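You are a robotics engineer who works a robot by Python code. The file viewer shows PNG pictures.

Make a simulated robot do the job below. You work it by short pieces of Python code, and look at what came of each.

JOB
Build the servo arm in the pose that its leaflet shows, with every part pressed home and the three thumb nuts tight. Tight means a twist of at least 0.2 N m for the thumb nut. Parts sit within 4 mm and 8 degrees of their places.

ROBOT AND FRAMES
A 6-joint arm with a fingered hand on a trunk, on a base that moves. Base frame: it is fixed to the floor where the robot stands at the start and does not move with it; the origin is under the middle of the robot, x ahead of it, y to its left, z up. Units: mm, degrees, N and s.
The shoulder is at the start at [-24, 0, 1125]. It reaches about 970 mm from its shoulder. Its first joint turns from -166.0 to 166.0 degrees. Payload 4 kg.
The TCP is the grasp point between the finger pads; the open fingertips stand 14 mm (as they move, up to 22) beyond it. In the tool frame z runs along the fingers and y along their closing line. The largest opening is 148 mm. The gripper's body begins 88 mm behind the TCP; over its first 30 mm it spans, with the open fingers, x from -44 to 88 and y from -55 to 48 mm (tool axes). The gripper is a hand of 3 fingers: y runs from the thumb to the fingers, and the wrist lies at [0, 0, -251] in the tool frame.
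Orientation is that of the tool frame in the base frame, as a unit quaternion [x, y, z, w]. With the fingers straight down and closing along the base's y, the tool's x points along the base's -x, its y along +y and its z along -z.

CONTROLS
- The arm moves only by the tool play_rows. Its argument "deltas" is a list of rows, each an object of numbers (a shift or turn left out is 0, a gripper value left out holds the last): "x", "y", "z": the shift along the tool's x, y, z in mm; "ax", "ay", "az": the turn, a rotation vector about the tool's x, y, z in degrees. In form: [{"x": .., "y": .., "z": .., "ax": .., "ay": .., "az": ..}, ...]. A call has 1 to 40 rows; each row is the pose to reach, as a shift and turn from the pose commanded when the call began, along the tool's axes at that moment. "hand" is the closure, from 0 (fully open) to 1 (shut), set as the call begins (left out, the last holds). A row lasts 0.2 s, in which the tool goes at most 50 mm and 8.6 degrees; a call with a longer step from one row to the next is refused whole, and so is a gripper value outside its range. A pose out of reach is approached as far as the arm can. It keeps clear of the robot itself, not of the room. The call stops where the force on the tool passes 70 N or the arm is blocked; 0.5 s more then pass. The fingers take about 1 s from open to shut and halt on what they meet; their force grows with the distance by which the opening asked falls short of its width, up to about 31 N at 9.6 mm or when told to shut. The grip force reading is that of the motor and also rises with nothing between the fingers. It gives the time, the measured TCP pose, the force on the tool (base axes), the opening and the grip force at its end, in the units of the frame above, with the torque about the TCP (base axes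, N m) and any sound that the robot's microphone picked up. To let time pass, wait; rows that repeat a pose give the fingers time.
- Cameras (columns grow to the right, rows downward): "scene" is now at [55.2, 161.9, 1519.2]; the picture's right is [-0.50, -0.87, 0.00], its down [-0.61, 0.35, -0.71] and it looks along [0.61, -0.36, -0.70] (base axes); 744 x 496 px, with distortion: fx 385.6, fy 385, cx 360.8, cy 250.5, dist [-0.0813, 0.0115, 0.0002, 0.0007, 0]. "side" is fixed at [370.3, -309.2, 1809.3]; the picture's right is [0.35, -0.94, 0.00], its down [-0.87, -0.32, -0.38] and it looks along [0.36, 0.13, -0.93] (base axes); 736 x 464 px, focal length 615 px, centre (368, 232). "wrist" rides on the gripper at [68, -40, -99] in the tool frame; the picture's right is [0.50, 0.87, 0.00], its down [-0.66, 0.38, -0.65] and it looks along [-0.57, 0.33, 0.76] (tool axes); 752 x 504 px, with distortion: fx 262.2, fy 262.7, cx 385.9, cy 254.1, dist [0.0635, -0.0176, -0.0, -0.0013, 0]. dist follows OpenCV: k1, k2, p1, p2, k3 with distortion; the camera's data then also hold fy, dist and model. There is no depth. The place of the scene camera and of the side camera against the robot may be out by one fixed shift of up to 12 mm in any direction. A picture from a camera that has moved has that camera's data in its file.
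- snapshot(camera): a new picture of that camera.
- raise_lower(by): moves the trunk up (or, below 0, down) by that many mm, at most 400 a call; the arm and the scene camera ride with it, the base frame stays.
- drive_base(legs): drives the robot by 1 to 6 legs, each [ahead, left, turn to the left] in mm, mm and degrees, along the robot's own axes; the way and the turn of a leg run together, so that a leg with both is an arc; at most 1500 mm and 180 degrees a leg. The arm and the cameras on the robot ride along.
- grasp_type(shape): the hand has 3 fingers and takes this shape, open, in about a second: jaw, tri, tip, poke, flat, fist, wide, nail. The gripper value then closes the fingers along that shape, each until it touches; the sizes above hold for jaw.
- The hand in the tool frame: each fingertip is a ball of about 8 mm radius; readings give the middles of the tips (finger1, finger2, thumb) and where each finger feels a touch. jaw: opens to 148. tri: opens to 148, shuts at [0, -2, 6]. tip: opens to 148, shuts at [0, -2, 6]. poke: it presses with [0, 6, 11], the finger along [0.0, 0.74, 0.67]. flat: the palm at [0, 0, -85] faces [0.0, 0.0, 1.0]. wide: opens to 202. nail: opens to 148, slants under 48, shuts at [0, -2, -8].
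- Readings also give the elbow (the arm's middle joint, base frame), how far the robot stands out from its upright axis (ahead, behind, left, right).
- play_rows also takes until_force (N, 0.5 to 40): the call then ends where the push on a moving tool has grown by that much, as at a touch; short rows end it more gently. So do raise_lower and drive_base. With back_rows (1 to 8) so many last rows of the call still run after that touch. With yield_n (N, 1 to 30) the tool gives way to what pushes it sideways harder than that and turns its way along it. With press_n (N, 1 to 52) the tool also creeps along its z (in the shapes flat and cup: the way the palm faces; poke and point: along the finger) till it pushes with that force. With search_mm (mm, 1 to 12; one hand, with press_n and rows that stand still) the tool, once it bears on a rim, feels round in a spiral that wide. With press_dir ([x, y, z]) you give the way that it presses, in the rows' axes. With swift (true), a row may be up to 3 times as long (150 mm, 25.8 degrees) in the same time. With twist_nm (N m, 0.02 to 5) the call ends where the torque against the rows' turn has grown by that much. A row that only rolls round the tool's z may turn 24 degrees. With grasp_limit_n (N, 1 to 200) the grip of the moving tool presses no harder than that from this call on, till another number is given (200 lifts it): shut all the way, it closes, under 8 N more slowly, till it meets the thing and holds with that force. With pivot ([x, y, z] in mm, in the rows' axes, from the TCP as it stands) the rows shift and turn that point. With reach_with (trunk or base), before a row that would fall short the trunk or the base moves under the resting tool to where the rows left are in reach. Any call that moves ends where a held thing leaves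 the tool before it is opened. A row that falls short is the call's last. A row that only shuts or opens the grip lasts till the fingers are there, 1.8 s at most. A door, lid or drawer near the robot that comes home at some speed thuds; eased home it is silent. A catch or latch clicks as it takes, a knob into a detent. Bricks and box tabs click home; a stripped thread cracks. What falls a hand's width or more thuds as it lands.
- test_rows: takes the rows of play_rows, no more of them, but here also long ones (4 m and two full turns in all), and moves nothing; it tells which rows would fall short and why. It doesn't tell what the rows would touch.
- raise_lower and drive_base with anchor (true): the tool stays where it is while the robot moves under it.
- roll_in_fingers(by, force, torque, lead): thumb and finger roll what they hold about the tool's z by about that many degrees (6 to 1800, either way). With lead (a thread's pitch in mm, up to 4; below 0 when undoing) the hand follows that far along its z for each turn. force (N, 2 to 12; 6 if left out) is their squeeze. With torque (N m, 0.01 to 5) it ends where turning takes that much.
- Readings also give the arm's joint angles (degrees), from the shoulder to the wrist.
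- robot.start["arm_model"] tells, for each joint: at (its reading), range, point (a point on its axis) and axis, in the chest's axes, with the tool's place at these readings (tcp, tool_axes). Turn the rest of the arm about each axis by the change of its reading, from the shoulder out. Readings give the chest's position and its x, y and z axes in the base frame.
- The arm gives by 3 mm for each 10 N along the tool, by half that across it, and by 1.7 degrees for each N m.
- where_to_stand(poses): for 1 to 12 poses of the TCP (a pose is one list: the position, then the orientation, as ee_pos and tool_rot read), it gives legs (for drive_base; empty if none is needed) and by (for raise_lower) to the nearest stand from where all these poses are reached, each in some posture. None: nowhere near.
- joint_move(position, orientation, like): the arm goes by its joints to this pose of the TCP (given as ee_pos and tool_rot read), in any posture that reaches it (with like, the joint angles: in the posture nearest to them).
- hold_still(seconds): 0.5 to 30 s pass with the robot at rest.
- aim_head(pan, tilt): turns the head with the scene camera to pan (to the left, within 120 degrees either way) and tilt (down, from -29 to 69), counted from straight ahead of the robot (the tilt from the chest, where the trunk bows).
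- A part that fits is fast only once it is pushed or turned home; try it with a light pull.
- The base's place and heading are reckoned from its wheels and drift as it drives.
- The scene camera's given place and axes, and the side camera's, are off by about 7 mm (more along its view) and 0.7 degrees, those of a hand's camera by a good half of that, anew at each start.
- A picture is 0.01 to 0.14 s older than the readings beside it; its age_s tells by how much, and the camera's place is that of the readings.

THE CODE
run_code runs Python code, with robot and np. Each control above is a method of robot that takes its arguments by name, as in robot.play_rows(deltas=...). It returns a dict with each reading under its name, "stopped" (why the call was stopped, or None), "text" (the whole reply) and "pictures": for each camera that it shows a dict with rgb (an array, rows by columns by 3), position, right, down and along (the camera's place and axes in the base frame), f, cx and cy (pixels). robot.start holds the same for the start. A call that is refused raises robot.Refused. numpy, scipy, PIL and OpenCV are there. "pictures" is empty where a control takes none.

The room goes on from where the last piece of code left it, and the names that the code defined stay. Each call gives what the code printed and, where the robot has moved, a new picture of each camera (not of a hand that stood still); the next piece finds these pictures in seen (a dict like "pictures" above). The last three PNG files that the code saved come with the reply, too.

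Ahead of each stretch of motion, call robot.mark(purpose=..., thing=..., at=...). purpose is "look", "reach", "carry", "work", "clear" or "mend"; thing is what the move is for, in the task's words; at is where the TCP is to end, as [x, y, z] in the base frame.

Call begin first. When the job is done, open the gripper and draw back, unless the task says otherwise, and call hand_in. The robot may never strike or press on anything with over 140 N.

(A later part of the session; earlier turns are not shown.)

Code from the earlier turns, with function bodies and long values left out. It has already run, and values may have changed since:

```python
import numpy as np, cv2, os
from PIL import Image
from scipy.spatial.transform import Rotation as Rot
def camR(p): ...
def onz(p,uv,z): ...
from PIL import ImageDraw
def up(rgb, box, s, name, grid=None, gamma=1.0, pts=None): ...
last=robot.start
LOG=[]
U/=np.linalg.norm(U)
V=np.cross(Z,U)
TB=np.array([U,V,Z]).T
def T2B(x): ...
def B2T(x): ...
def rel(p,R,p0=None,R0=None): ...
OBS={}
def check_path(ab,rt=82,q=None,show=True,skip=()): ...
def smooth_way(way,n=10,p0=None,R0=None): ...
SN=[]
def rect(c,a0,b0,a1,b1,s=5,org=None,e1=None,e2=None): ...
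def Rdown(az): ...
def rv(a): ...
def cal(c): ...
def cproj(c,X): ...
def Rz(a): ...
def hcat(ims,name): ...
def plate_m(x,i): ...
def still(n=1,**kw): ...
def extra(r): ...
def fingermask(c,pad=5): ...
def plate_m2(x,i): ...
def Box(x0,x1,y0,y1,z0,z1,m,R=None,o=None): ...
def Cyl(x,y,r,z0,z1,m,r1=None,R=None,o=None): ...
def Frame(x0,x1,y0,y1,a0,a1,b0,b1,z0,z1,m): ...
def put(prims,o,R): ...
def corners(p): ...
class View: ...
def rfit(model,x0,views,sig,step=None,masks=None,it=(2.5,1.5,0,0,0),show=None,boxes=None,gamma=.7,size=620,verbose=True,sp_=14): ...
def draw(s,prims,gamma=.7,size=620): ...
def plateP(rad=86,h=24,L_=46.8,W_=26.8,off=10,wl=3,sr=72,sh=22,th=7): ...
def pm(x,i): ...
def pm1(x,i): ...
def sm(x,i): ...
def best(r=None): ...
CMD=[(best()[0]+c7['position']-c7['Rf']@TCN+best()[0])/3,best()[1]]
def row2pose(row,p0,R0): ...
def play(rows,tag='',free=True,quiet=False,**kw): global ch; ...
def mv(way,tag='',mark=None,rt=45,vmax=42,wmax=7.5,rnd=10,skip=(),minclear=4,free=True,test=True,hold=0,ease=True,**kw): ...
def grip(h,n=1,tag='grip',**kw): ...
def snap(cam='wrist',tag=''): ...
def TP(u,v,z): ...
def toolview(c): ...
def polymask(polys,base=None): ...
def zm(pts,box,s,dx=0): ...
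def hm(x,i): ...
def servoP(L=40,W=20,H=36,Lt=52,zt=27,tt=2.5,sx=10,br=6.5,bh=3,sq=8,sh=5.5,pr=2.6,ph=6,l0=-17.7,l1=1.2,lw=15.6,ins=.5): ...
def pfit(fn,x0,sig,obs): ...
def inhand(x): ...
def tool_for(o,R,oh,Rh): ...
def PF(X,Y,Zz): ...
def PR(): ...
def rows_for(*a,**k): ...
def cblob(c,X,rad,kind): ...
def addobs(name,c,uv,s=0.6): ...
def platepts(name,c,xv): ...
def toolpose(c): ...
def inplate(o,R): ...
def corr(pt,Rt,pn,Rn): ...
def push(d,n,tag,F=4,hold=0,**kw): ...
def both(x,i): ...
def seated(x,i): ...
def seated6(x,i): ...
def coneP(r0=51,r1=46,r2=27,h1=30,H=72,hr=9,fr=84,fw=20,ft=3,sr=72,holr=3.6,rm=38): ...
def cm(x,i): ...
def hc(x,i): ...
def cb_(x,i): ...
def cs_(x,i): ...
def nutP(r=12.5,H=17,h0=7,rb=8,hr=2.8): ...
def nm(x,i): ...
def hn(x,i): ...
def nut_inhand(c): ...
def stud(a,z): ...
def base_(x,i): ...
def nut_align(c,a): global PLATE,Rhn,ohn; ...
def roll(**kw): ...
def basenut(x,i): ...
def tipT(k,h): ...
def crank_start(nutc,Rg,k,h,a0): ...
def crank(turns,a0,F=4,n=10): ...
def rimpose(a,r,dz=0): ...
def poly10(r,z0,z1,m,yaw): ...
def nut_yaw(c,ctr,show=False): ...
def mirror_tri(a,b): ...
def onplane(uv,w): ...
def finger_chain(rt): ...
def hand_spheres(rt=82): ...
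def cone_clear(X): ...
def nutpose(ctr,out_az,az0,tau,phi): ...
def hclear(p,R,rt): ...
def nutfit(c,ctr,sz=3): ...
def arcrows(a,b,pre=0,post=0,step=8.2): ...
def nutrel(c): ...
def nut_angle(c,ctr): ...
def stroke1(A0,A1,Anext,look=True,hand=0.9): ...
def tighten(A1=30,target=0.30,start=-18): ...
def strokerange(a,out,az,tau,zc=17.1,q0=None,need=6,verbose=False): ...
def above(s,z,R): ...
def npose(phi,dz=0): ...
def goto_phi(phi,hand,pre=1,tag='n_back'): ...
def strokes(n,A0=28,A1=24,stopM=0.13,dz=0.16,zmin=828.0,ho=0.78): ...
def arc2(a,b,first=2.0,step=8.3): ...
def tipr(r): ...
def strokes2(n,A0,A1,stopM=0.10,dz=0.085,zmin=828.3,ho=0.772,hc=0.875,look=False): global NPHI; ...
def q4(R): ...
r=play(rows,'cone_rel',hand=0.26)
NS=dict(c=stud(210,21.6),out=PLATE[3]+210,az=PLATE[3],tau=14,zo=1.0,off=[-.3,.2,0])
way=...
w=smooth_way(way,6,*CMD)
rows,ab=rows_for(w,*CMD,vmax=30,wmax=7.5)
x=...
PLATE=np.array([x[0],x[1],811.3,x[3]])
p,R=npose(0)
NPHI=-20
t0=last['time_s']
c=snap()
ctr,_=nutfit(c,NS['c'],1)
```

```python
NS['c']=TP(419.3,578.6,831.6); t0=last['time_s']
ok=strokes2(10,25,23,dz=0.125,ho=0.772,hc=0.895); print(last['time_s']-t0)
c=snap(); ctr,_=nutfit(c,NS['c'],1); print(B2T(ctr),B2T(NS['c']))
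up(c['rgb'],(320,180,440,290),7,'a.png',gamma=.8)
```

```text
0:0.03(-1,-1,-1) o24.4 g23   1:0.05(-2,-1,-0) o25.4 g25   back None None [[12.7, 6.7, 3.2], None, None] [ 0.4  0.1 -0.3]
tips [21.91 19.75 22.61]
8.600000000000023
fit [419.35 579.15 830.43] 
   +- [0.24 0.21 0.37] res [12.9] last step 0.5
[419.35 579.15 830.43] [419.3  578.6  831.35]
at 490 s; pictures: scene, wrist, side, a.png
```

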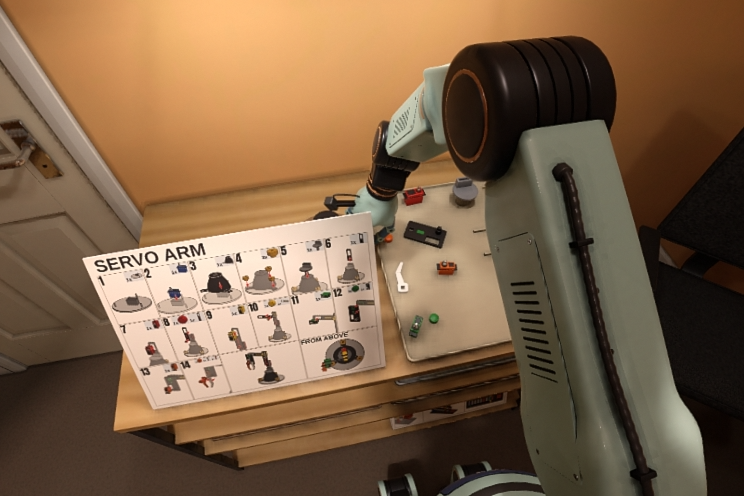

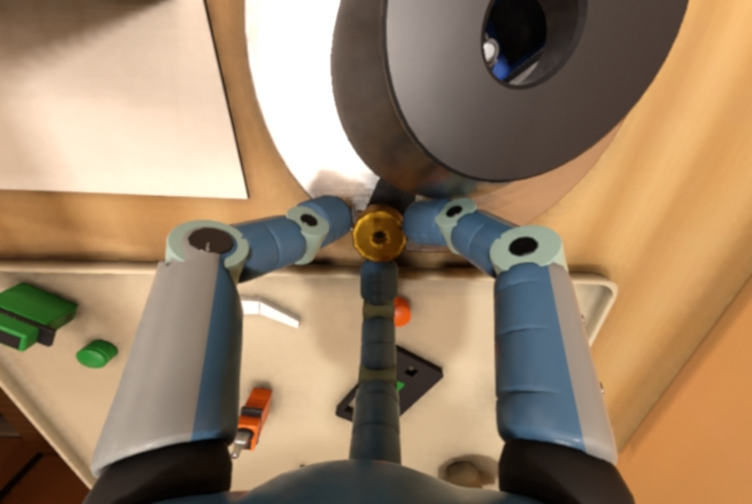

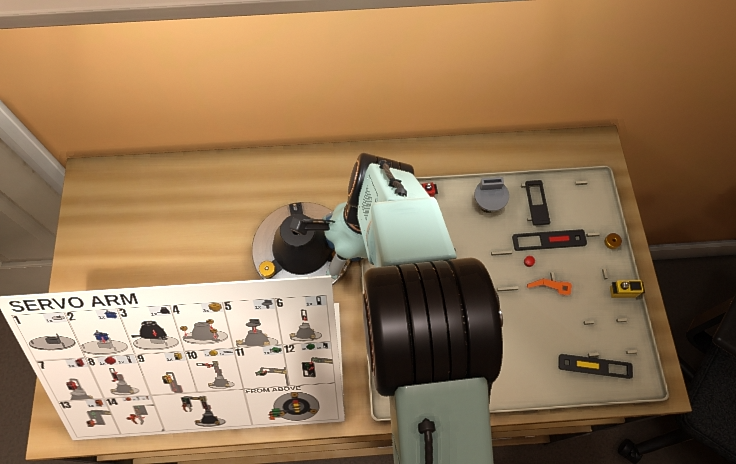

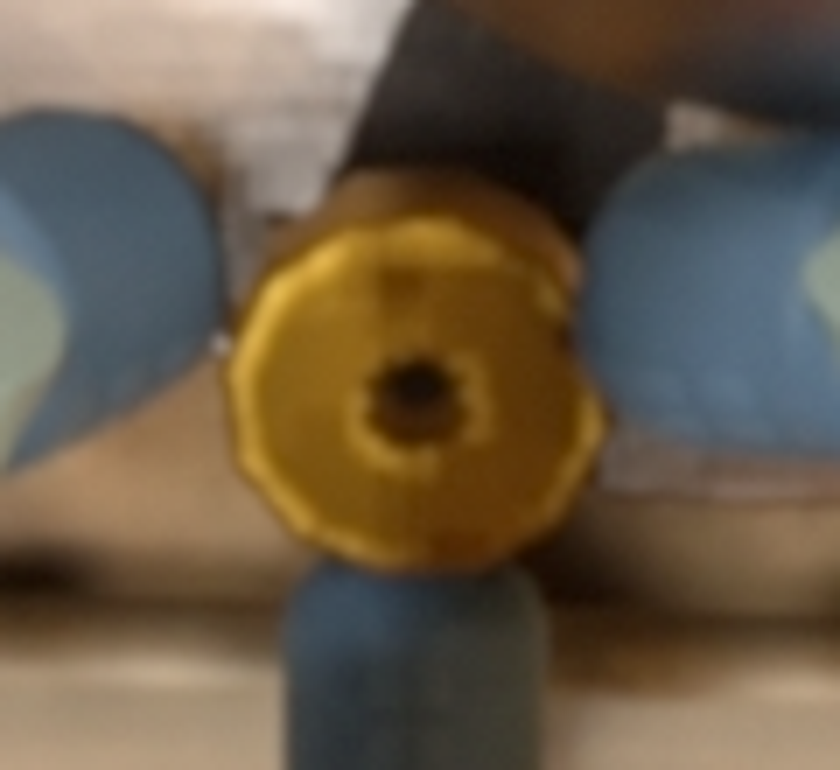

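```python
def strokes2(n,A0,A1,stopM=0.10,dz=0.085,zmin=828.3,gap=11,hc=0.875,look=False):
    global NPHI
    for k in range(n):
        NS['c'][2]=max(zmin,NS['c'][2]-dz)
        r=play(arcrows(NPHI,A1,pre=1,step=8.5),'n_turn',free=False,quiet=True,hand=hc); NPHI=A1
        Mz=r['torque'][2]; F=B2T(r['wrist_force']); h=r.get('heard','')
        print('%d:%.2f(%.0f,%.0f,%.0f) o%.1f g%.0f'%(k,Mz,*F,r['opening'],r['grip_force']),h,r['stopped'] or '',end=' ')
        if Mz>stopM or r['stopped'] or h or np.linalg.norm(F)>8: return False
        ho=1-max(r['opening']+gap,33.5)/148
        r=play(arcrows(A1,-A0,pre=1,step=8.5),'n_back',free=True,quiet=True,hand=ho); NPHI=-A0
        if r['stopped'] or 'heard' in r or 'touch' in r: print('back',r['stopped'],r.get('heard'),r.get('touch'),B2T(r['wrist_force']).round(1))
        if r['stopped'] or 'heard' in r or tipr(r).mean()<22.5: print('tips',tipr(r)); return False
        if look: print('ang %.1f'%nut_angle(snap(),NS['c'])[0],end=' | ')
    return True
NS['c']=TP(419.5,578.8,831.0); t0=last['time_s']
ok=strokes2(9,22,23,dz=0.125,hc=0.895); print(last['time_s']-t0)
c=snap(); ctr,_=nutfit(c,NS['c'],1); print(B2T(ctr),B2T(NS['c']))
up(c['rgb'],(320,180,440,290),7,'a.png',gamma=.8)
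```

```text
0:0.05(-2,-2,-0) o25.1 g31   1:0.06(-3,-3,-0) o23.5 g25   2:0.04(-2,-3,-0) o24.2 g29   3:0.06(-4,-1,-1) o23.1 g24   4:0.05(-4,-1,0) o23.5 g25   5:0.06(-3,-2,-0) o23.0 g24   6:0.07(-5,-1,-0) o23.7 g27   7:0.02(-4,-2,0) o23.7 g26   8:0.03(-4,-3,-0) o24.0 g27   46.700000000000045
fit [419.71 579.3  829.93] 
   +- [0.14 0.15 0.27] res [14.0] last step 0.19
[419.71 579.3  829.93] [419.5  578.8  829.88]
at 537 s; pictures: scene, wrist, side, a.png
```

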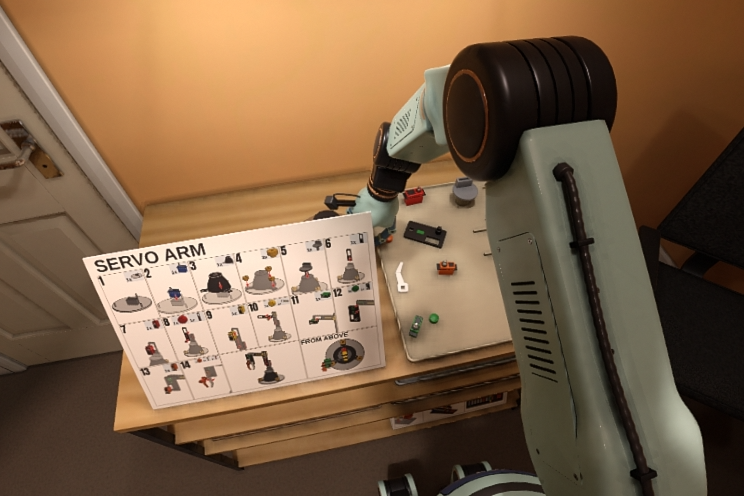

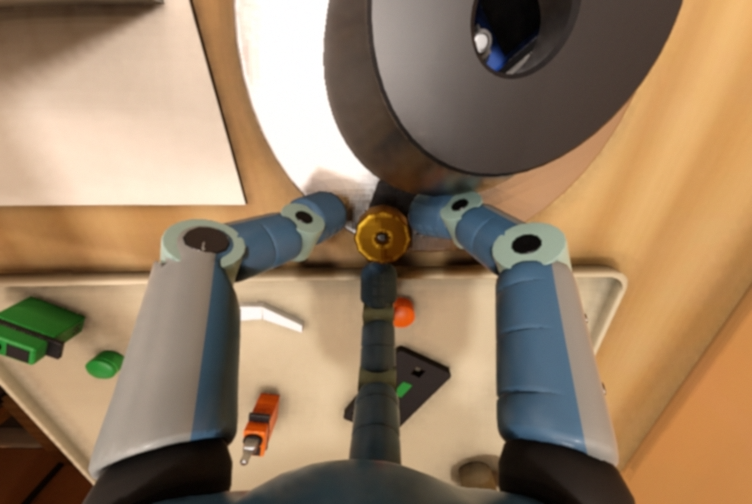

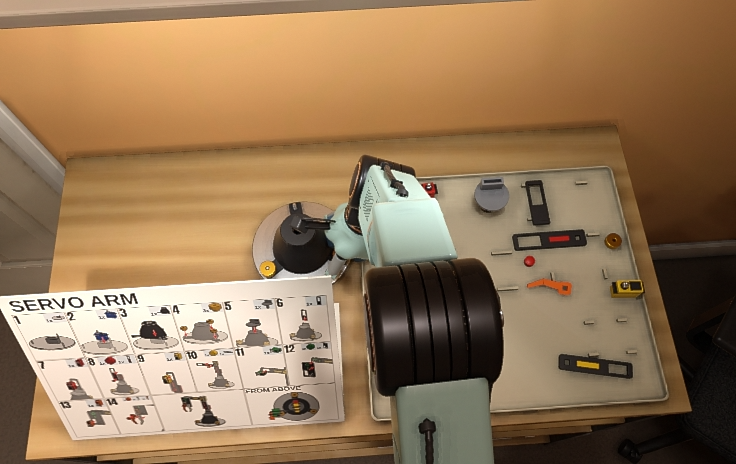

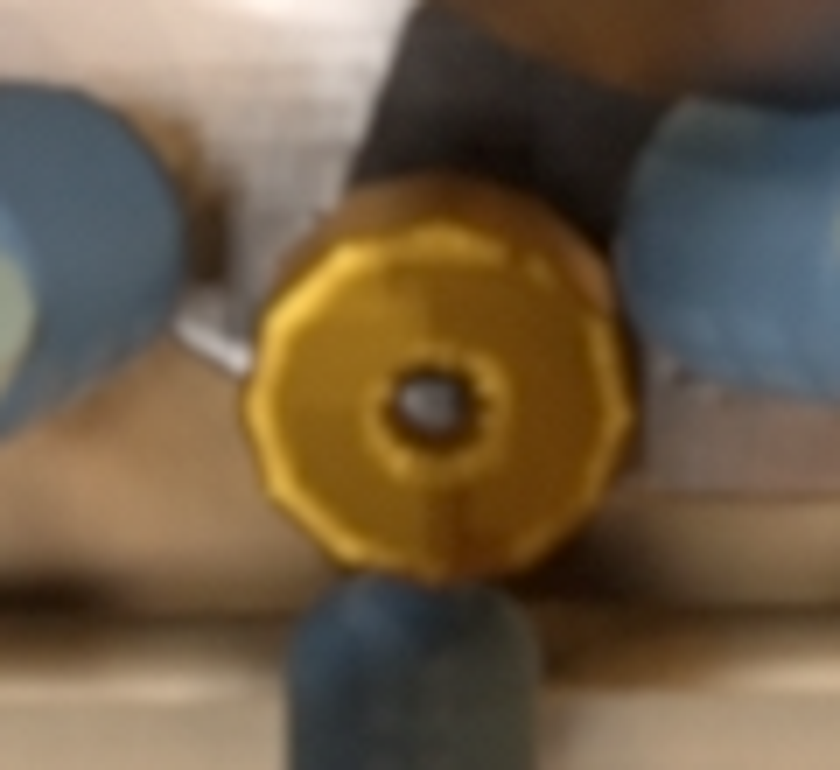

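```python
print([r_.get('touch') for r_ in LOG[-4:]])
NS['c']=TP(419.3,578.9,829.9); t0=last['time_s']
ok=strokes2(16,22,23,dz=0.125,hc=0.895,stopM=0.115); print(ok,last['time_s']-t0,NPHI)
c=snap(); 
up(c['rgb'],(320,180,440,290),7,'a.png',gamma=.8)
```

```text
[[[13.4, 6.8, 5.1], [-9.3, 5.2, 5.0], [2.0, -12.8, 4.8]], None, [[13.6, 8.0, 3.4], [-10.2, 4.6, 5.2], [2.2, -12.7, 5.8]], None]
0:0.04(-1,-1,-0) o23.8 g20   1:0.04(-2,1,1) o22.8 g19   2:0.04(-3,-4,1) o22.5 g23   3:0.01(-2,-3,-0) o23.5 g26   4:0.02(-2,-4,-1) o23.9 g28   5:0.01(-4,-1,0) o22.7 g23   6:0.02(-3,-3,0) o23.0 g25   7:0.02(-5,-3,1) o22.1 g21   8:0.02(-4,1,0) o22.6 g24   9:0.06(-4,0,1) o22.9 g24   10:0.04(-3,-3,0) o23.7 g27   11:0.04(-3,-2,0) o22.7 g23   12:0.04(-6,-1,-0) o22.8 g23   13:0.03(-4,-1,0) o22.9 g24   14:0.07(1,-1,-3) o24.3 g28   15:0.13(-2,-3,-0) o23.9 g28   False 76.39999999999998 23
at 613 s; pictures: scene, wrist, side, a.png
```

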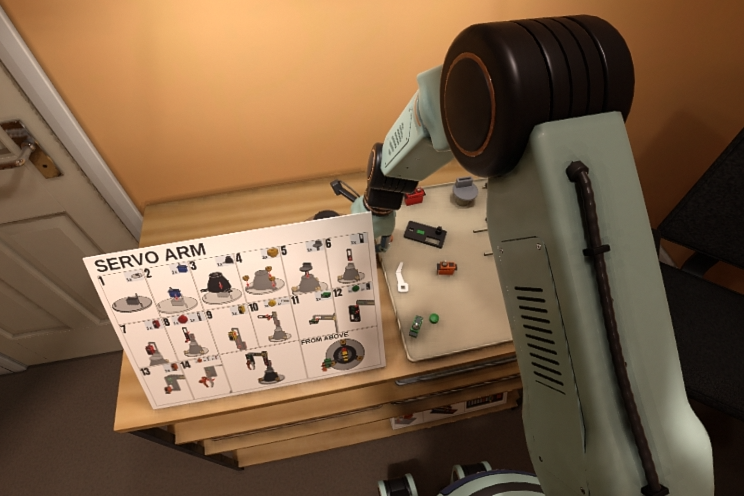

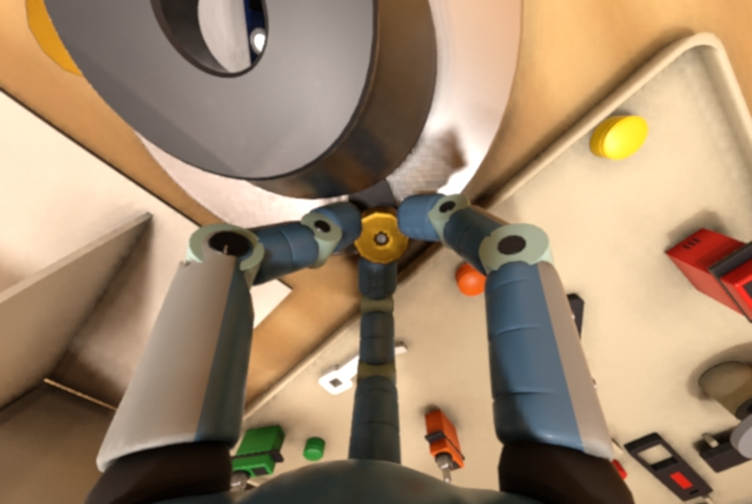

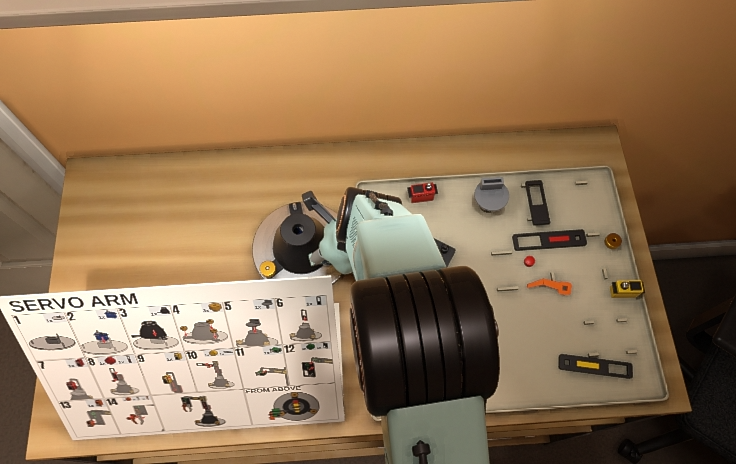

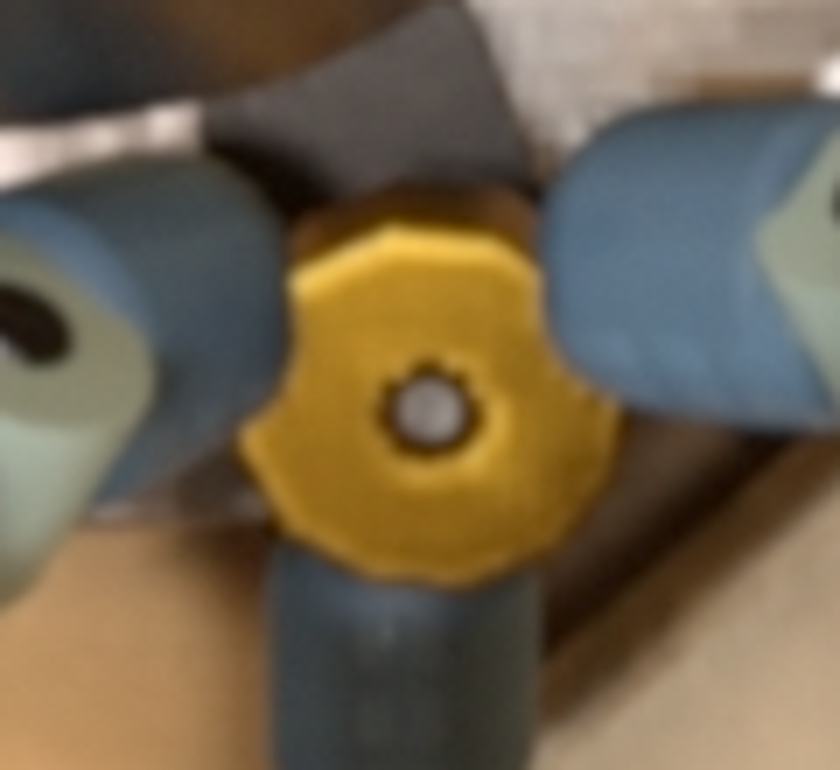

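```python
def tighten2(start=-22,end=23,target=0.27,hc=0.92):
    global NPHI
    ho=1-max(last['opening']+11,33.5)/148
    r=play(arcrows(NPHI,start,pre=1,step=8.5),'n_back',free=True,quiet=True,hand=ho); NPHI=start
    if tipr(r).mean()<22.5: print('tips',tipr(r))
    a0=nut_angle(snap(),NS['c'])[0]; M=0; first=True
    while NPHI<end:
        st=min(8 if M<0.17 else 4,end-NPHI)
        kw=dict(hand=hc) if first else {}
        r=play(arcrows(NPHI,NPHI+st,pre=1 if first else 0,step=8.3),'n_tight',free=False,quiet=True,**kw); NPHI+=st; M=r['torque'][2]; first=False
        print('%d: %.2f'%(NPHI,M),B2T(r['wrist_force']).round(0),r.get('heard',''),r['stopped'] or '',end='  ')
        if M>=target or 'heard' in r or r['stopped']: break
    print('\n',r['fingertips'],r.get('touch'),r['opening'],r['grip_force']); return M,a0
NS['zo']=0.2
M,a0=tighten2(); print(a0)
c=snap(); up(c['rgb'],(320,180,440,290),7,'a.png',gamma=.8)
```

```text
-14: 0.07 [-0. -1.  0.]    -6: 0.15 [-0. -3. -0.]    2: 0.16 [-1. -3.  0.]    10: 0.19 [-2. -5. -0.]    14: 0.19 [-5. -4. -0.]    18: 0.22 [-4. -3. -0.]    22: 0.26 [-5. -2.  0.]    23: 0.26 [-6. -3. -1.]    
 [[18.1, 7.2, 5.1], [-13.0, 10.0, 2.6], [0.1, -16.8, 3.7]] [[14.7, 6.6, 4.6], [-8.6, 7.3, 4.5], [0.5, -11.9, 4.2]] 25.9 31.3
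24.028726751528716
at 621 s; pictures: scene, wrist, side, a.png
```

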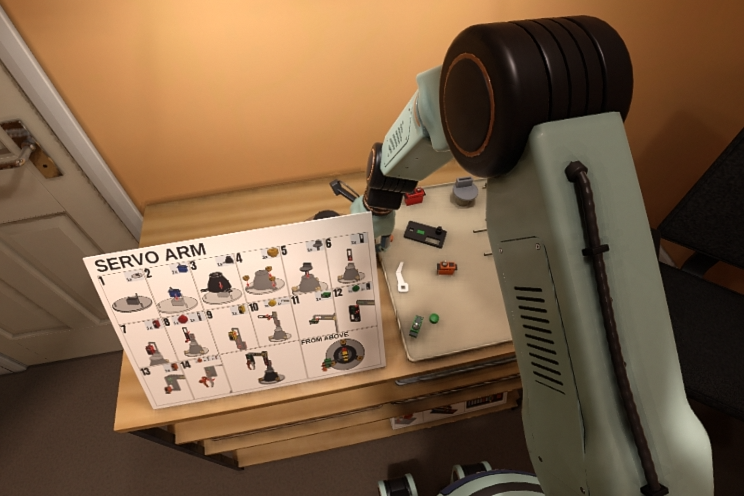

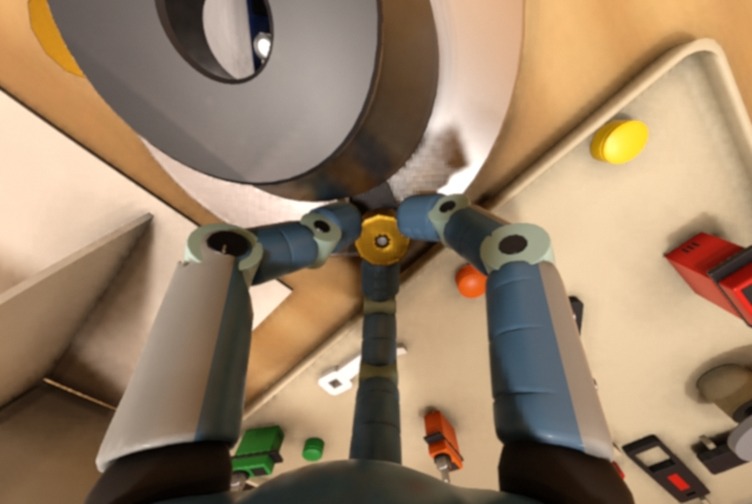

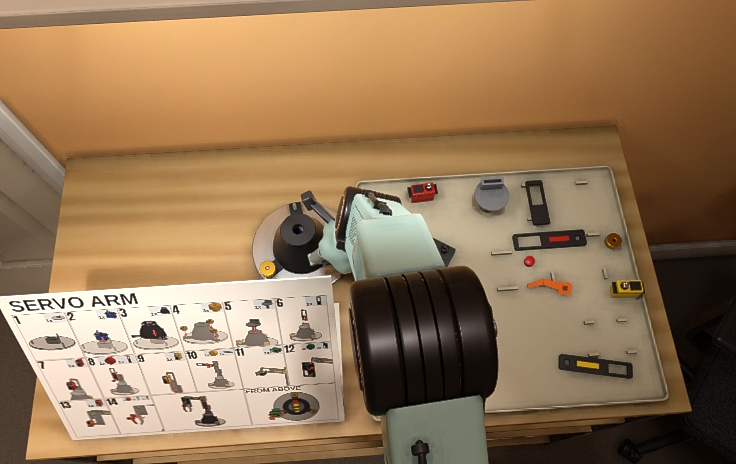

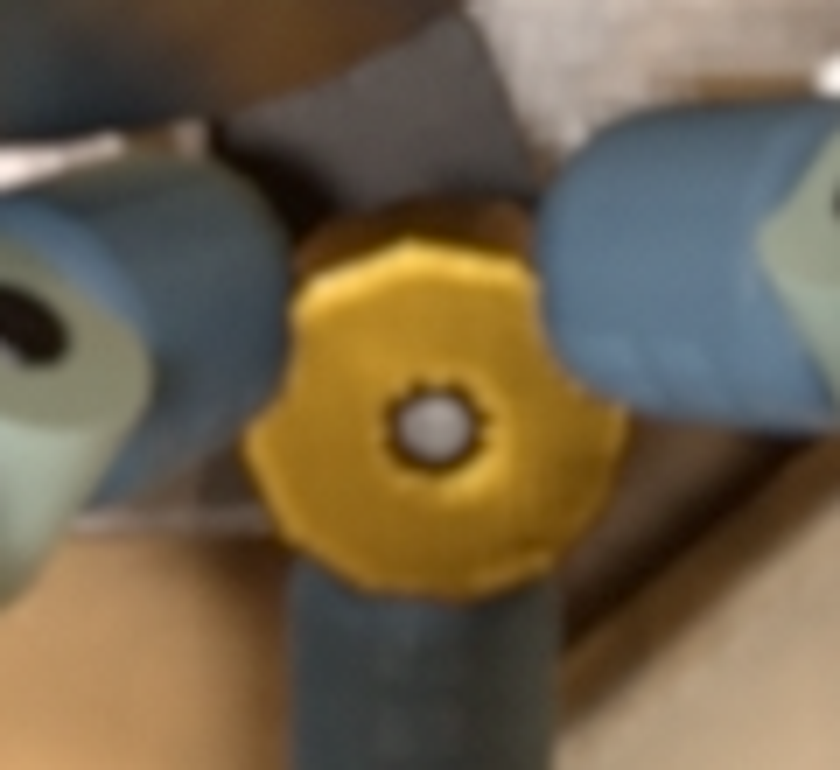

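```python
def axis_torque(r,c_):
    p=best(r)[0]; F=np.array(r.get('mean force',r['wrist_force'])); return r['torque'][2]+np.cross((p-c_)/1000,F)[2]
ctr=onz(cal(c),(382.2,241.2),833.5); print(B2T(ctr),B2T(best()[0]))
print(axis_torque(last,ctr))
r=robot.hold_still(seconds=0.5); print(r['text']); print(axis_torque(r,ctr))
print('free-air Mz',np.mean([r_['torque'][2] for r_ in LOG[-60:] if r_.get('tag')=='n_back' and 'touch' not in r_]),np.std([r_['torque'][2] for r_ in LOG[-60:] if r_.get('tag')=='n_back' and 'touch' not in r_]))
```

```text
[418.19 581.31 833.5 ] [418.34 578.13 833.13]
0.24105239520013366
time_s: 621.4
ee_pos: [702.0, -135.5, 833.6]
tool_rot: [0.937, 0.328, 0.078, -0.093]
wrist_force: [-3.7, 4.5, 1.4]
mean force: [-4.01, 4.98, -0.15]
torque: [-0.08, 0.01, 0.26]
opening: 25.9
grip_force: 30.7
shape: tip
fingertips: [[17.9, 9.0, 5.3], [-13.4, 7.7, 3.2], [0.1, -16.8, 3.7]]
touch: [[13.2, 7.0, 4.4], [-11.0, 5.7, 4.0], [1.2, -12.0, 4.1]]
joint angles: [-8.0, 41.4, 0.0, 97.4, 19.5, 24.2, 63.6]
elbow: [485.9, -302.6, 1344.3]
trunk travel left (down, up): [-275.0, 42.0]
robot x, y, heading: [240.9, -440.9, 21.6]
stands out: [598.0, 278.0, 344.0, 260.0]
chest position: [188.2, -463.0, 1129.3]
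chest axes: [[0.9227, 0.3621, -0.1322], [-0.3654, 0.9309, -0.0005], [0.1229, 0.0488, 0.9912]]
head pan, tilt: [-8.0, 55.0]
stops so far: 2
0.24002934030418607
free-air Mz 0.0007999999999999999 0.023481056194302678
at 621 s; pictures: scene, wrist, side
```

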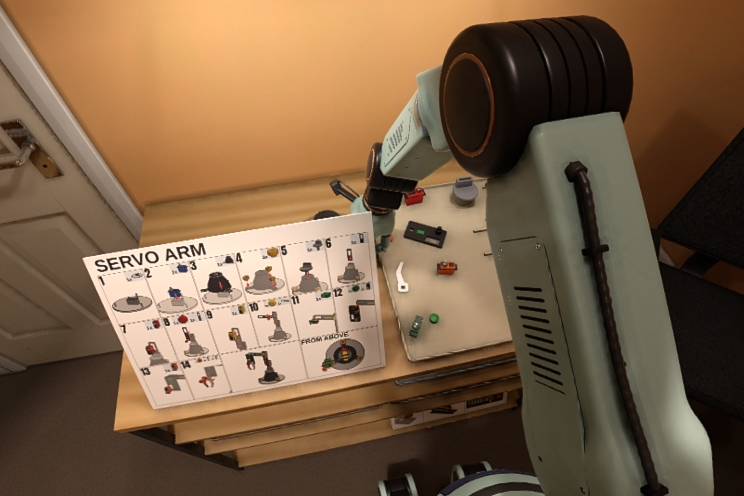

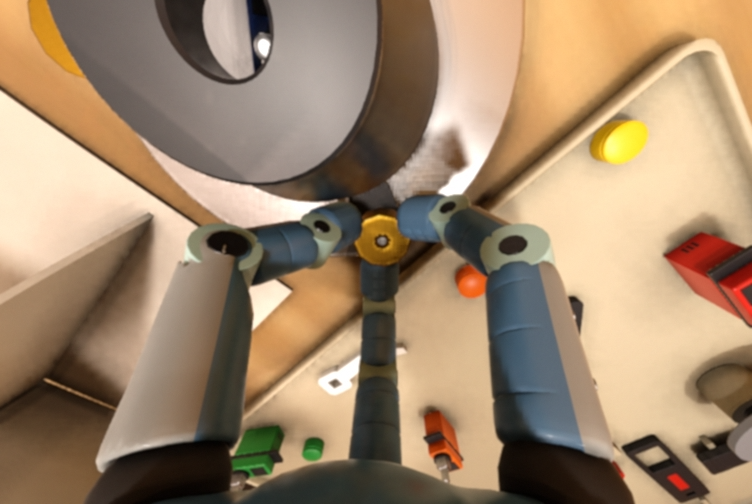

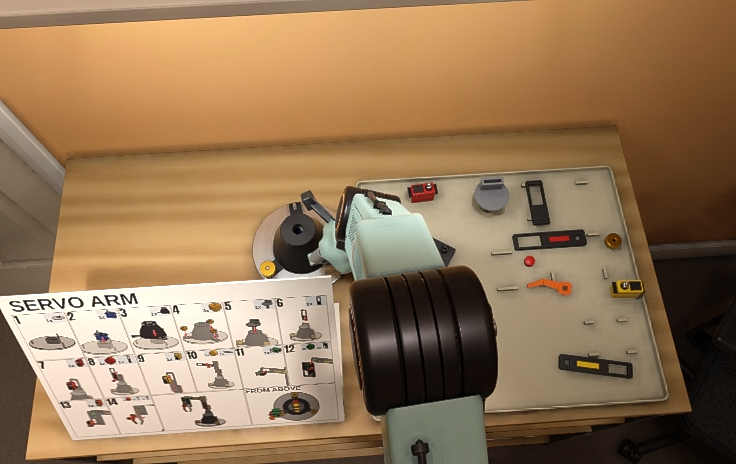

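```python
def tighten2(start=-22,end=23,target=0.27,hc=0.92,gain=0.3,back=True):
    global NPHI
    if back:
        ho=1-max(last['opening']+11,33.5)/148
        r=play(arcrows(NPHI,start,pre=1,step=8.5),'n_back',free=True,quiet=True,hand=ho); NPHI=start
        if tipr(r).mean()<22.5: print('tips',tipr(r))
    c_=snap(); a0=nut_angle(c_,NS['c'])[0]; M=0; first=back; c0=NS['c'].copy(); Ms=[]
    while NPHI<end:
        st=min(8 if M<0.2 else 4,end-NPHI)
        kw=dict(hand=hc) if first else {}
        r=play(arcrows(NPHI,NPHI+st,pre=1 if first else 0,step=8.3),'n_tight',free=False,quiet=True,**kw); NPHI+=st; M=axis_torque(r,c0); first=False; Ms.append(M)
        F=np.array(r['wrist_force']); NS['c'][:2]+=gain*F[:2]*max(0,1-1.5/np.linalg.norm(F[:2]))
        print('%d: %.2f'%(NPHI,M),B2T(F).round(0),r.get('heard',''),r['stopped'] or '',end='  ')
        if M>=target+.02 or (len(Ms)>1 and (Ms[-1]+Ms[-2])/2>=target) or 'heard' in r or r['stopped']: break
    print('\n',r['fingertips'],r.get('touch'),r['opening'],r['grip_force'],'shift',B2T(NS['c']-c0)); NS['c']=c0; return M,a0
M,a0=tighten2(start=-16,target=0.285); print(a0)
c=snap(); up(c['rgb'],(320,180,440,290),7,'a.png',gamma=.8)
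```

```text
-8: 0.01 [-2.  2.  0.]    0: 0.13 [-2. -0.  0.]    8: 0.26 [-2. -1.  0.]    12: 0.22 [ 1. -1. -1.]    16: 0.15 [ 2. -1. -0.]    23: 0.29 [ 4. -4. -0.]    
 [[12.9, 11.4, 4.0], [-12.5, 8.9, 3.1], [-0.1, -18.8, 5.3]] [[10.4, 8.4, 4.3], [-10.2, 4.5, 3.8], [0.2, -15.1, 4.6]] 27.4 30.7 shift [ 0.51 -0.71  0.  ]
15.90744328871299
at 629 s; pictures: scene, wrist, side, a.png
```

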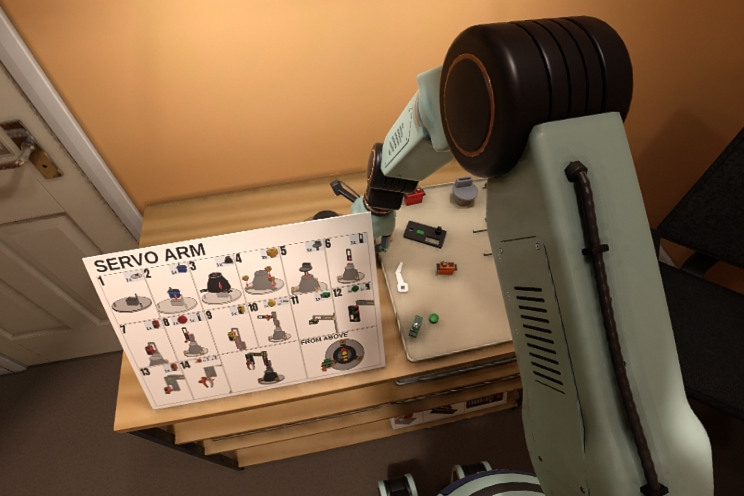

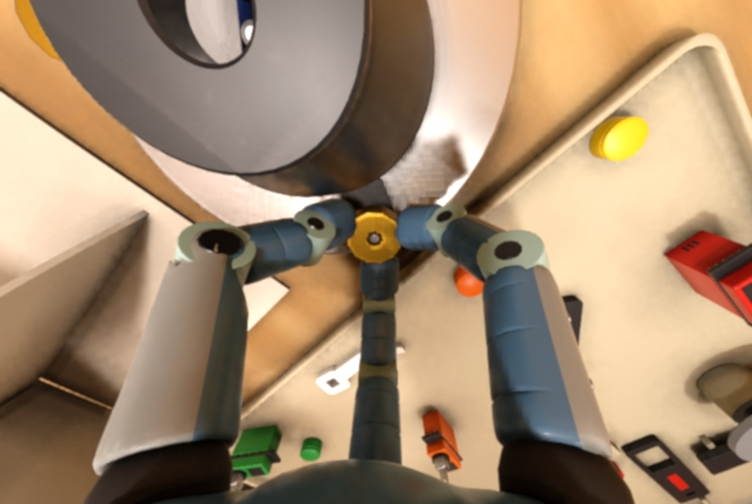

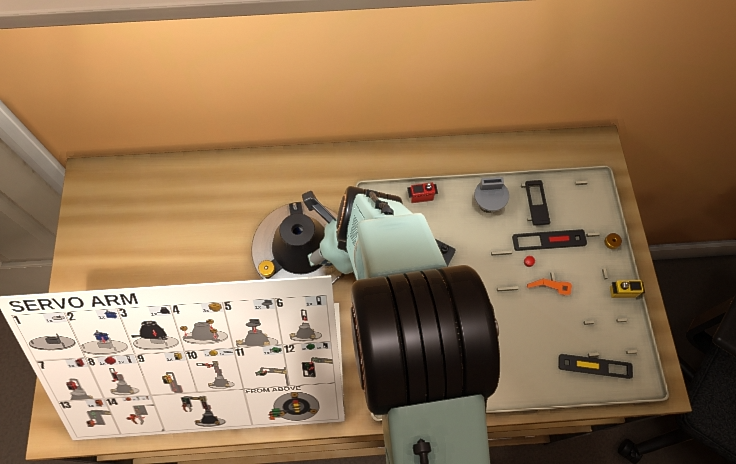

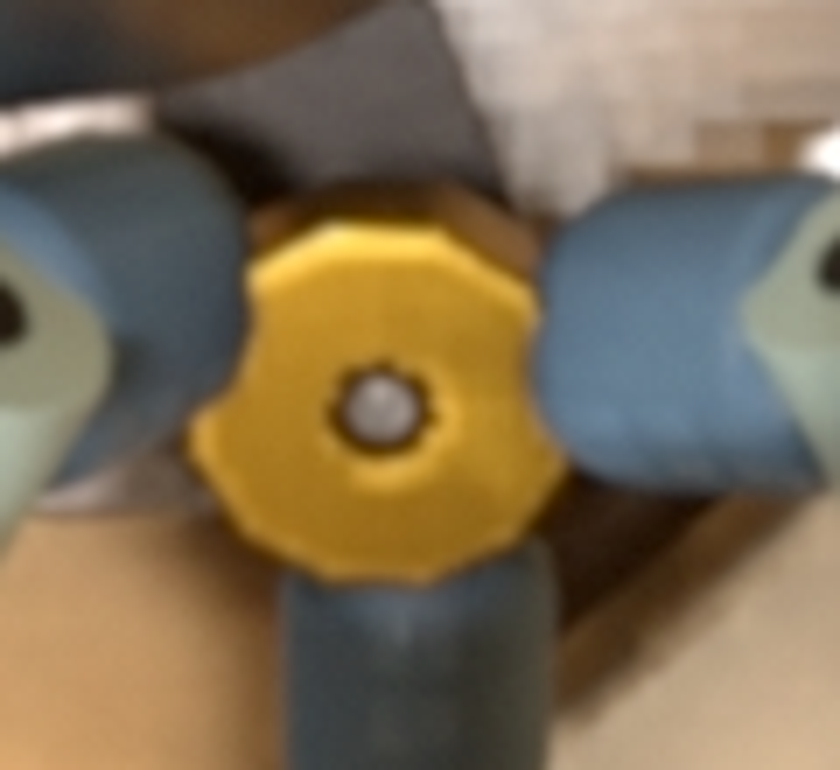

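```python
WV=[s for s in SN if s.get('cam')=='wrist' and 'pf' in s]
for nm in ('c7','c8','c9','c10','c15','c20','c21'):
    g=globals()[nm]; print(nm,g.get('id'),B2T(g['position']).round(0),'pf' in g)
print(len(SN),len(WV))
def bestviews(X,n=3,views=None,mask=True):
    out=[]
    for s in (views or WV):
        v=cal(s); Xc=(X-v['position'])@camR(v)
        if Xc[2]<30: continue
        uv=cproj(v,X)[0]
        if not(30<uv[0]<722 and 25<uv[1]<480) or abs(Xc[0]/Xc[2])>1.5 or abs(Xc[1]/Xc[2])>1.1: continue
        d=np.linalg.norm(Xc); el=(v['position'][2]-X[2])/d
        if uv[1]>170 and 150<uv[0]<610: continue
        out.append((d/max(el,.05)**.7,s['id'],round(d),round(el,2),uv.round().tolist()))
    return sorted(out)[:n]
items=dict(turn=(690,668,840),brk=(775,660,815),rlink=(800,589,810),ylink=(802,369,810),gpl=(558,594,810),ofin=(775,498,812),wfin=(480,480,810),rserv=(570,692,830),yserv=(890,485,830),gserv=(480,372,830),oserv=(580,483,830))
for k,p in items.items(): print(k,bestviews(TP(*p)))
```

```text
c7 15 [ 684.  501. 1023.] True
c8 17 [686. 489. 943.] True
c9 18 [683. 488. 988.] True
c10 19 [338. 700. 993.] True
c15 24 [ 566.  331. 1022.] True
c20 34 [727. 374. 961.] True
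c21 35 [726. 374. 965.] True
110 96
turn [(np.float64(785.8181609435744), 23, 401, np.float64(0.38), [694.0, 329.0]), (np.float64(1234.9759367652907), 36, 490, np.float64(0.27), [105.0, 403.0]), (np.float64(1252.1784250791943), 40, 471, np.float64(0.25), [714.0, 380.0])]
brk [(np.float64(343.2609579708698), 15, 279, np.float64(0.74), [160.0, 154.0]), (np.float64(352.4795255701377), 18, 262, np.float64(0.65), [144.0, 202.0]), (np.float64(360.26604129282185), 17, 234, np.float64(0.54), [89.0, 242.0])]
rlink [(np.float64(290.7117900713443), 18, 237, np.float64(0.75), [98.0, 77.0]), (np.float64(298.842272623071), 15, 260, np.float64(0.82), [130.0, 26.0]), (np.float64(988.740046015437), 105, 438, np.float64(0.31), [681.0, 479.0])]
ylink [(np.float64(183.97042931234117), 34, 169, np.float64(0.89), [251.0, 120.0]), (np.float64(187.2908083882132), 35, 173, np.float64(0.89), [253.0, 116.0]), (np.float64(989.8828189476009), 94, 506, np.float64(0.38), [610.0, 477.0])]
gpl [(np.float64(301.4262051313296), 94, 251, np.float64(0.77), [643.0, 237.0]), (np.float64(307.0601080818955), 89, 217, np.float64(0.61), [718.0, 320.0]), (np.float64(320.64566814991207), 91, 223, np.float64(0.6), [685.0, 335.0])]
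ofin [(np.float64(202.4868317991009), 69, 184, np.float64(0.87), [285.0, 164.0]), (np.float64(774.0616760263987), 94, 436, np.float64(0.44), [719.0, 435.0]), (np.float64(1060.6159811546208), 71, 473, np.float64(0.32), [611.0, 385.0])]
wfin [(np.float64(357.5876733081326), 18, 267, np.float64(0.66), [622.0, 202.0]), (np.float64(367.9466767001027), 17, 241, np.float64(0.54), [675.0, 239.0]), (np.float64(372.11770811498843), 95, 243, np.float64(0.54), [51.0, 212.0])]
rserv [(np.float64(412.30943018932663), 19, 280, np.float64(0.57), [713.0, 264.0]), (np.float64(453.5888589744212), 23, 298, np.float64(0.55), [646.0, 255.0]), (np.float64(687.074456137353), 24, 406, np.float64(0.47), [706.0, 266.0])]
yserv [(np.float64(1558.5499041329372), 19, 611, np.float64(0.26), [706.0, 476.0]), (np.float64(1622.7497248869), 23, 630, np.float64(0.26), [614.0, 418.0]), (np.float64(1634.073645568053), 71, 578, np.float64(0.23), [653.0, 424.0])]
gserv [(np.float64(473.9366983751675), 97, 272, np.float64(0.45), [34.0, 348.0]), (np.float64(486.7814699347467), 108, 272, np.float64(0.44), [54.0, 372.0]), (np.float64(630.5095881111562), 33, 379, np.float64(0.48), [145.0, 302.0])]
oserv [(np.float64(210.2529076477469), 18, 186, np.float64(0.84), [540.0, 142.0]), (np.float64(237.2112869964124), 15, 217, np.float64(0.88), [525.0, 113.0]), (np.float64(926.8707911055532), 47, 411, np.float64(0.31), [627.0, 386.0])]
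at 629 s; pictures: none, as the robot has not moved
```

```python
def topview(v,u0,v0,u1,v1,z,s=6,gamma=.55,grid=10,org=None,e1=None,e2=None):
    a=rect(v,u0,v0,u1,v1,s,TP(0,0,z) if org is None else org,U if e1 is None else e1,V if e2 is None else e2)
    a=(255*(a/255.)**gamma).astype(np.uint8); im=Image.fromarray(a); d=ImageDraw.Draw(im)
    for x in range((int(u0)//grid+1)*grid,int(u1),grid):
        X=(x-u0)*s; d.text((X-8,0),str(x),fill=(0,255,255))
        for y in range((int(v0)//grid+1)*grid,int(v1),grid):
            Y=(v1-y)*s; d.line([(X-2,Y),(X+2,Y)],fill=(0,255,255)); d.line([(X,Y-2),(X,Y+2)],fill=(0,255,255))
    for y in range((int(v0)//grid+1)*grid,int(v1),grid): d.text((0,(v1-y)*s-5),str(y),fill=(0,255,255))
    return im
def vcat(ims,name):
    H=sum(i.height for i in ims);W_=max(i.width for i in ims); o=Image.new('RGB',(W_,H)); y=0
    for i in ims: o.paste(i,(0,y)); y+=i.height
    o.save(name)
vcat([topview(cal(SN[18]),710,560,860,615,810.4,8),topview(cal(SN[34]),745,335,895,395,810.4,8)],'a.png')
hcat([topview(cal(SN[94]),510,540,630,640,810.4,6),topview(cal(SN[15]),740,610,820,720,815,6)],'b.png')
hcat([topview(cal(SN[69]),720,480,810,530,815,7),topview(cal(SN[18]),460,445,510,545,810.4,7)],'c.png')
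```

```text
at 629 s; pictures: a.png, b.png, c.png
```

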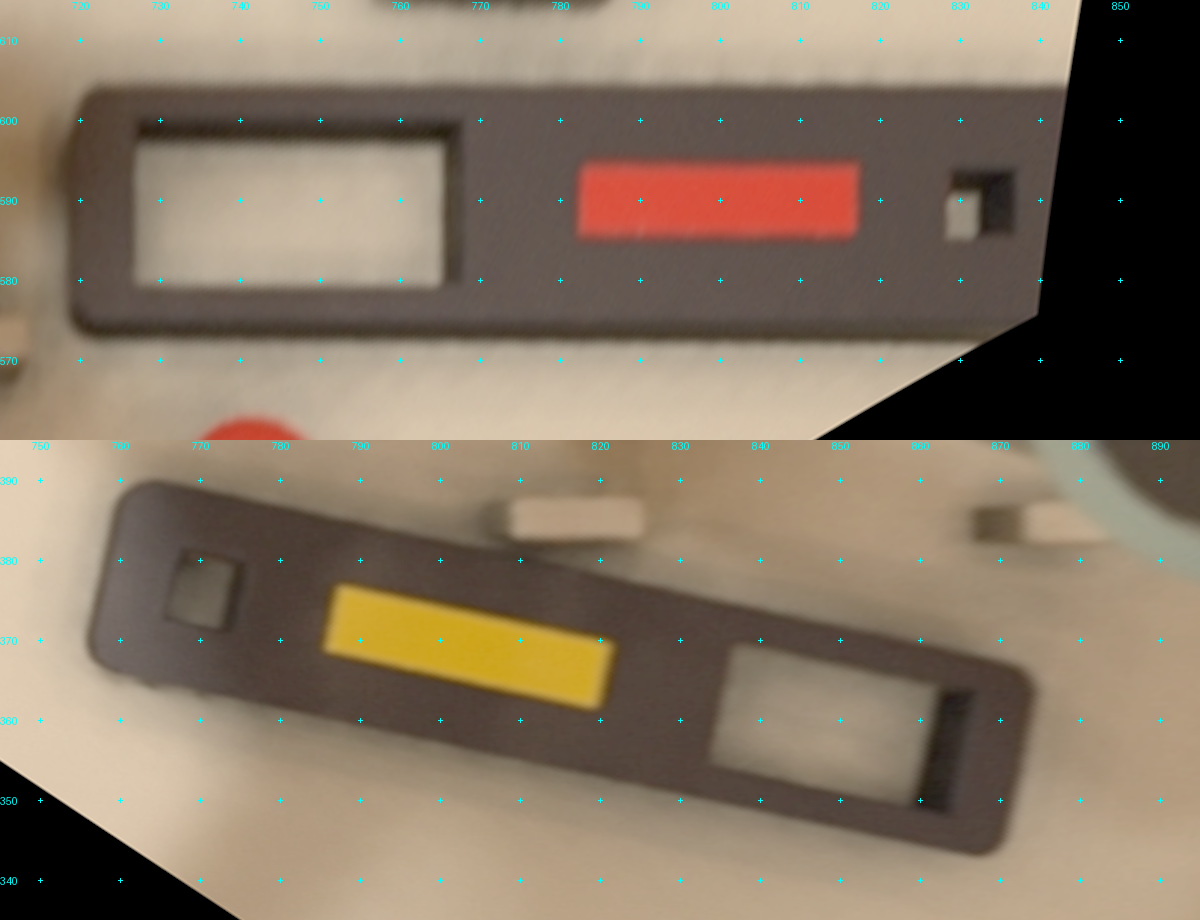

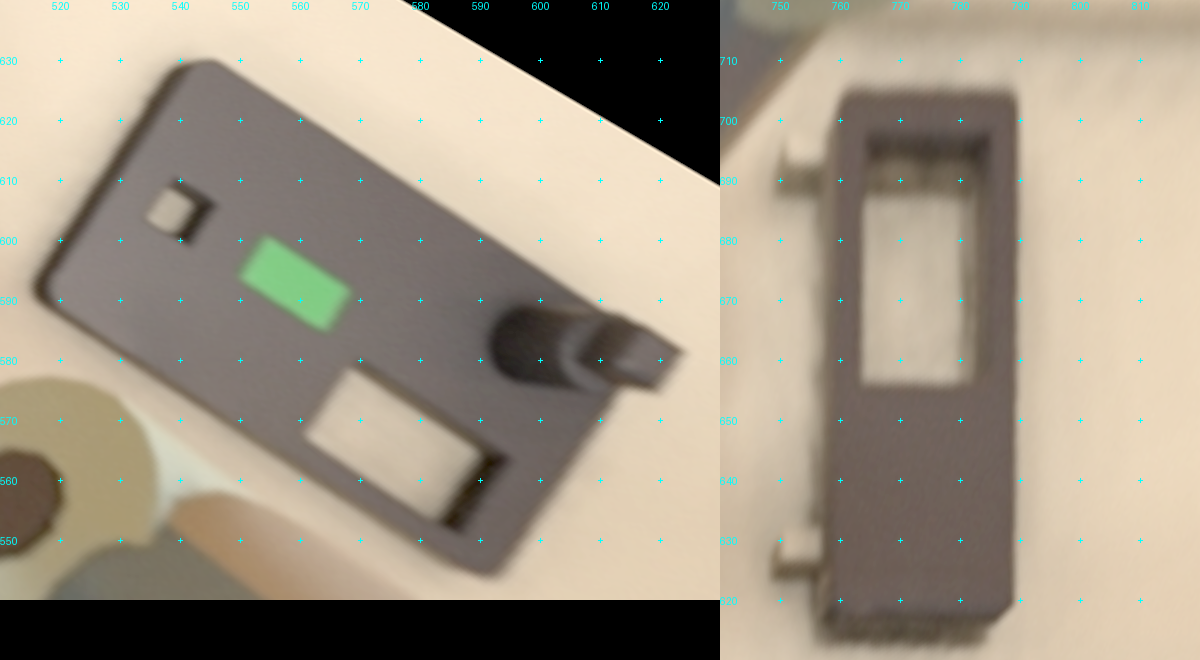

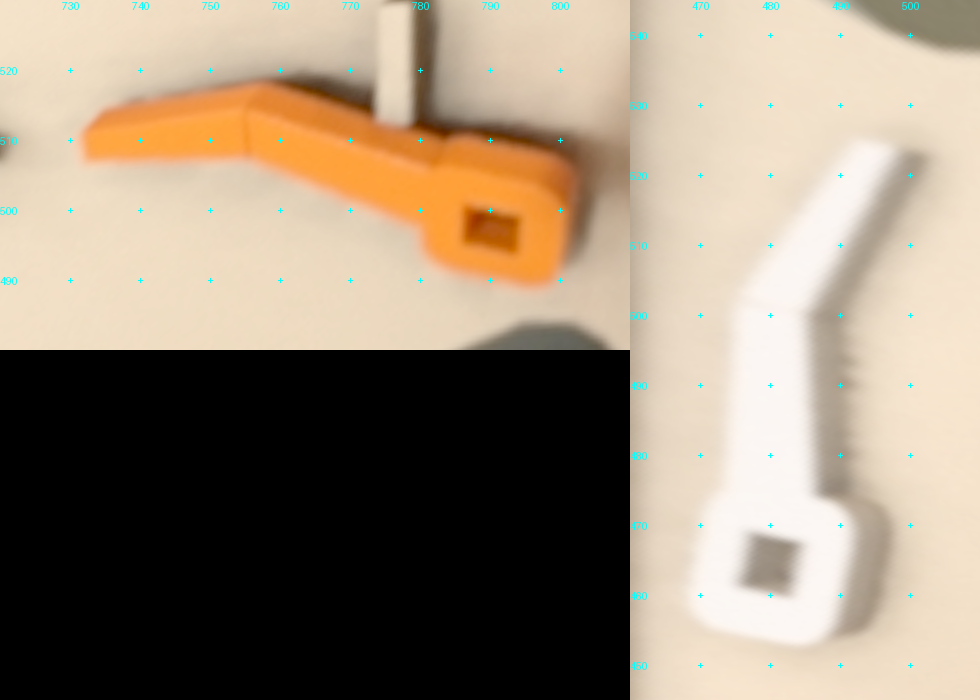

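```python
p,R=npose(4)
robot.mark(purpose='clear',thing='second thumb nut',at=[float(x) for x in p-R[:,2]*62])
ab=[npose(16),npose(9,3),(p-R[:,2]*16,R),(p-R[:,2]*38,R),(p-R[:,2]*62,R)]
print([round(hclear(a,b,28)) for a,b in ab])
r=play([{'x':0.}]+[rel(a,b,*CMD) for a,b in ab],'n2_off',hand=0.72)
c=snap(); print(nut_angle(c,TP(418.6,580.5,828.4)))
x=rfit(base_,PLATE,[cal(c)],[2,2,.3,1],masks=[fingermask(c,4)],it=(1,.5,0,0)); PLATE=np.array([x[0],x[1],811.3,x[3]])
up(c['rgb'],(320,120,440,230),7,'a.png',gamma=.8)
Rc=Rdown(PLATE[3]+60); cc_=PF(0,0,0)
way=[(TP(415,590,926),rv(.4*np.degrees(Rot.from_matrix(Rc@CMD[1].T).as_rotvec()))@CMD[1]),(np.r_[cc_[:2],925],Rdown(PLATE[3]+55)),(np.r_[cc_[:2],885],Rc),(np.r_[cc_[:2],843],Rc)]
w=smooth_way(way,6,*CMD); rows,ab=rows_for(w,*CMD,vmax=30,wmax=7.5); print([round(hclear(p,R,64)) for p,R in ab],[round(hclear(p,R,35)) for p,R in ab]); _=check_path(ab,64,skip=('cone','table'))
```

```text
[2, 5, 14, 27, 40]
[n2_off] t=631.6 T [434.54 570.39 893.79] dev [ 1.1  -1.05 -0.29] F(T) [-0.8  0.4  0.6] M(T) [-0.01  0.03 -0.02] open 42.7 grip 0.1 q [-5 35 96 20 35 44]
(np.float64(28.789893754090407), np.float64(0.10657395507651841))
fit [350.85 609.21 811.46 126.18] 
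   +- [0.02 0.02 0.05 0.05] res [12.0] last step 0.04
[43, 38, 35, 33, 32, 31, 31, 33, 32, 23, 12, 9] [40, 34, 32, 29, 28, 28, 27, 24, 12, -5, -15, -19]
rows 12 ikerr 0.0 maxdq 4.4 qend [-18.  51.   0.  73.  -3.  49.  10.] {'leaflet': (61, 36, 11), 'wall': (164, 30, 11)}
at 632 s; pictures: scene, wrist, side, a.png
```

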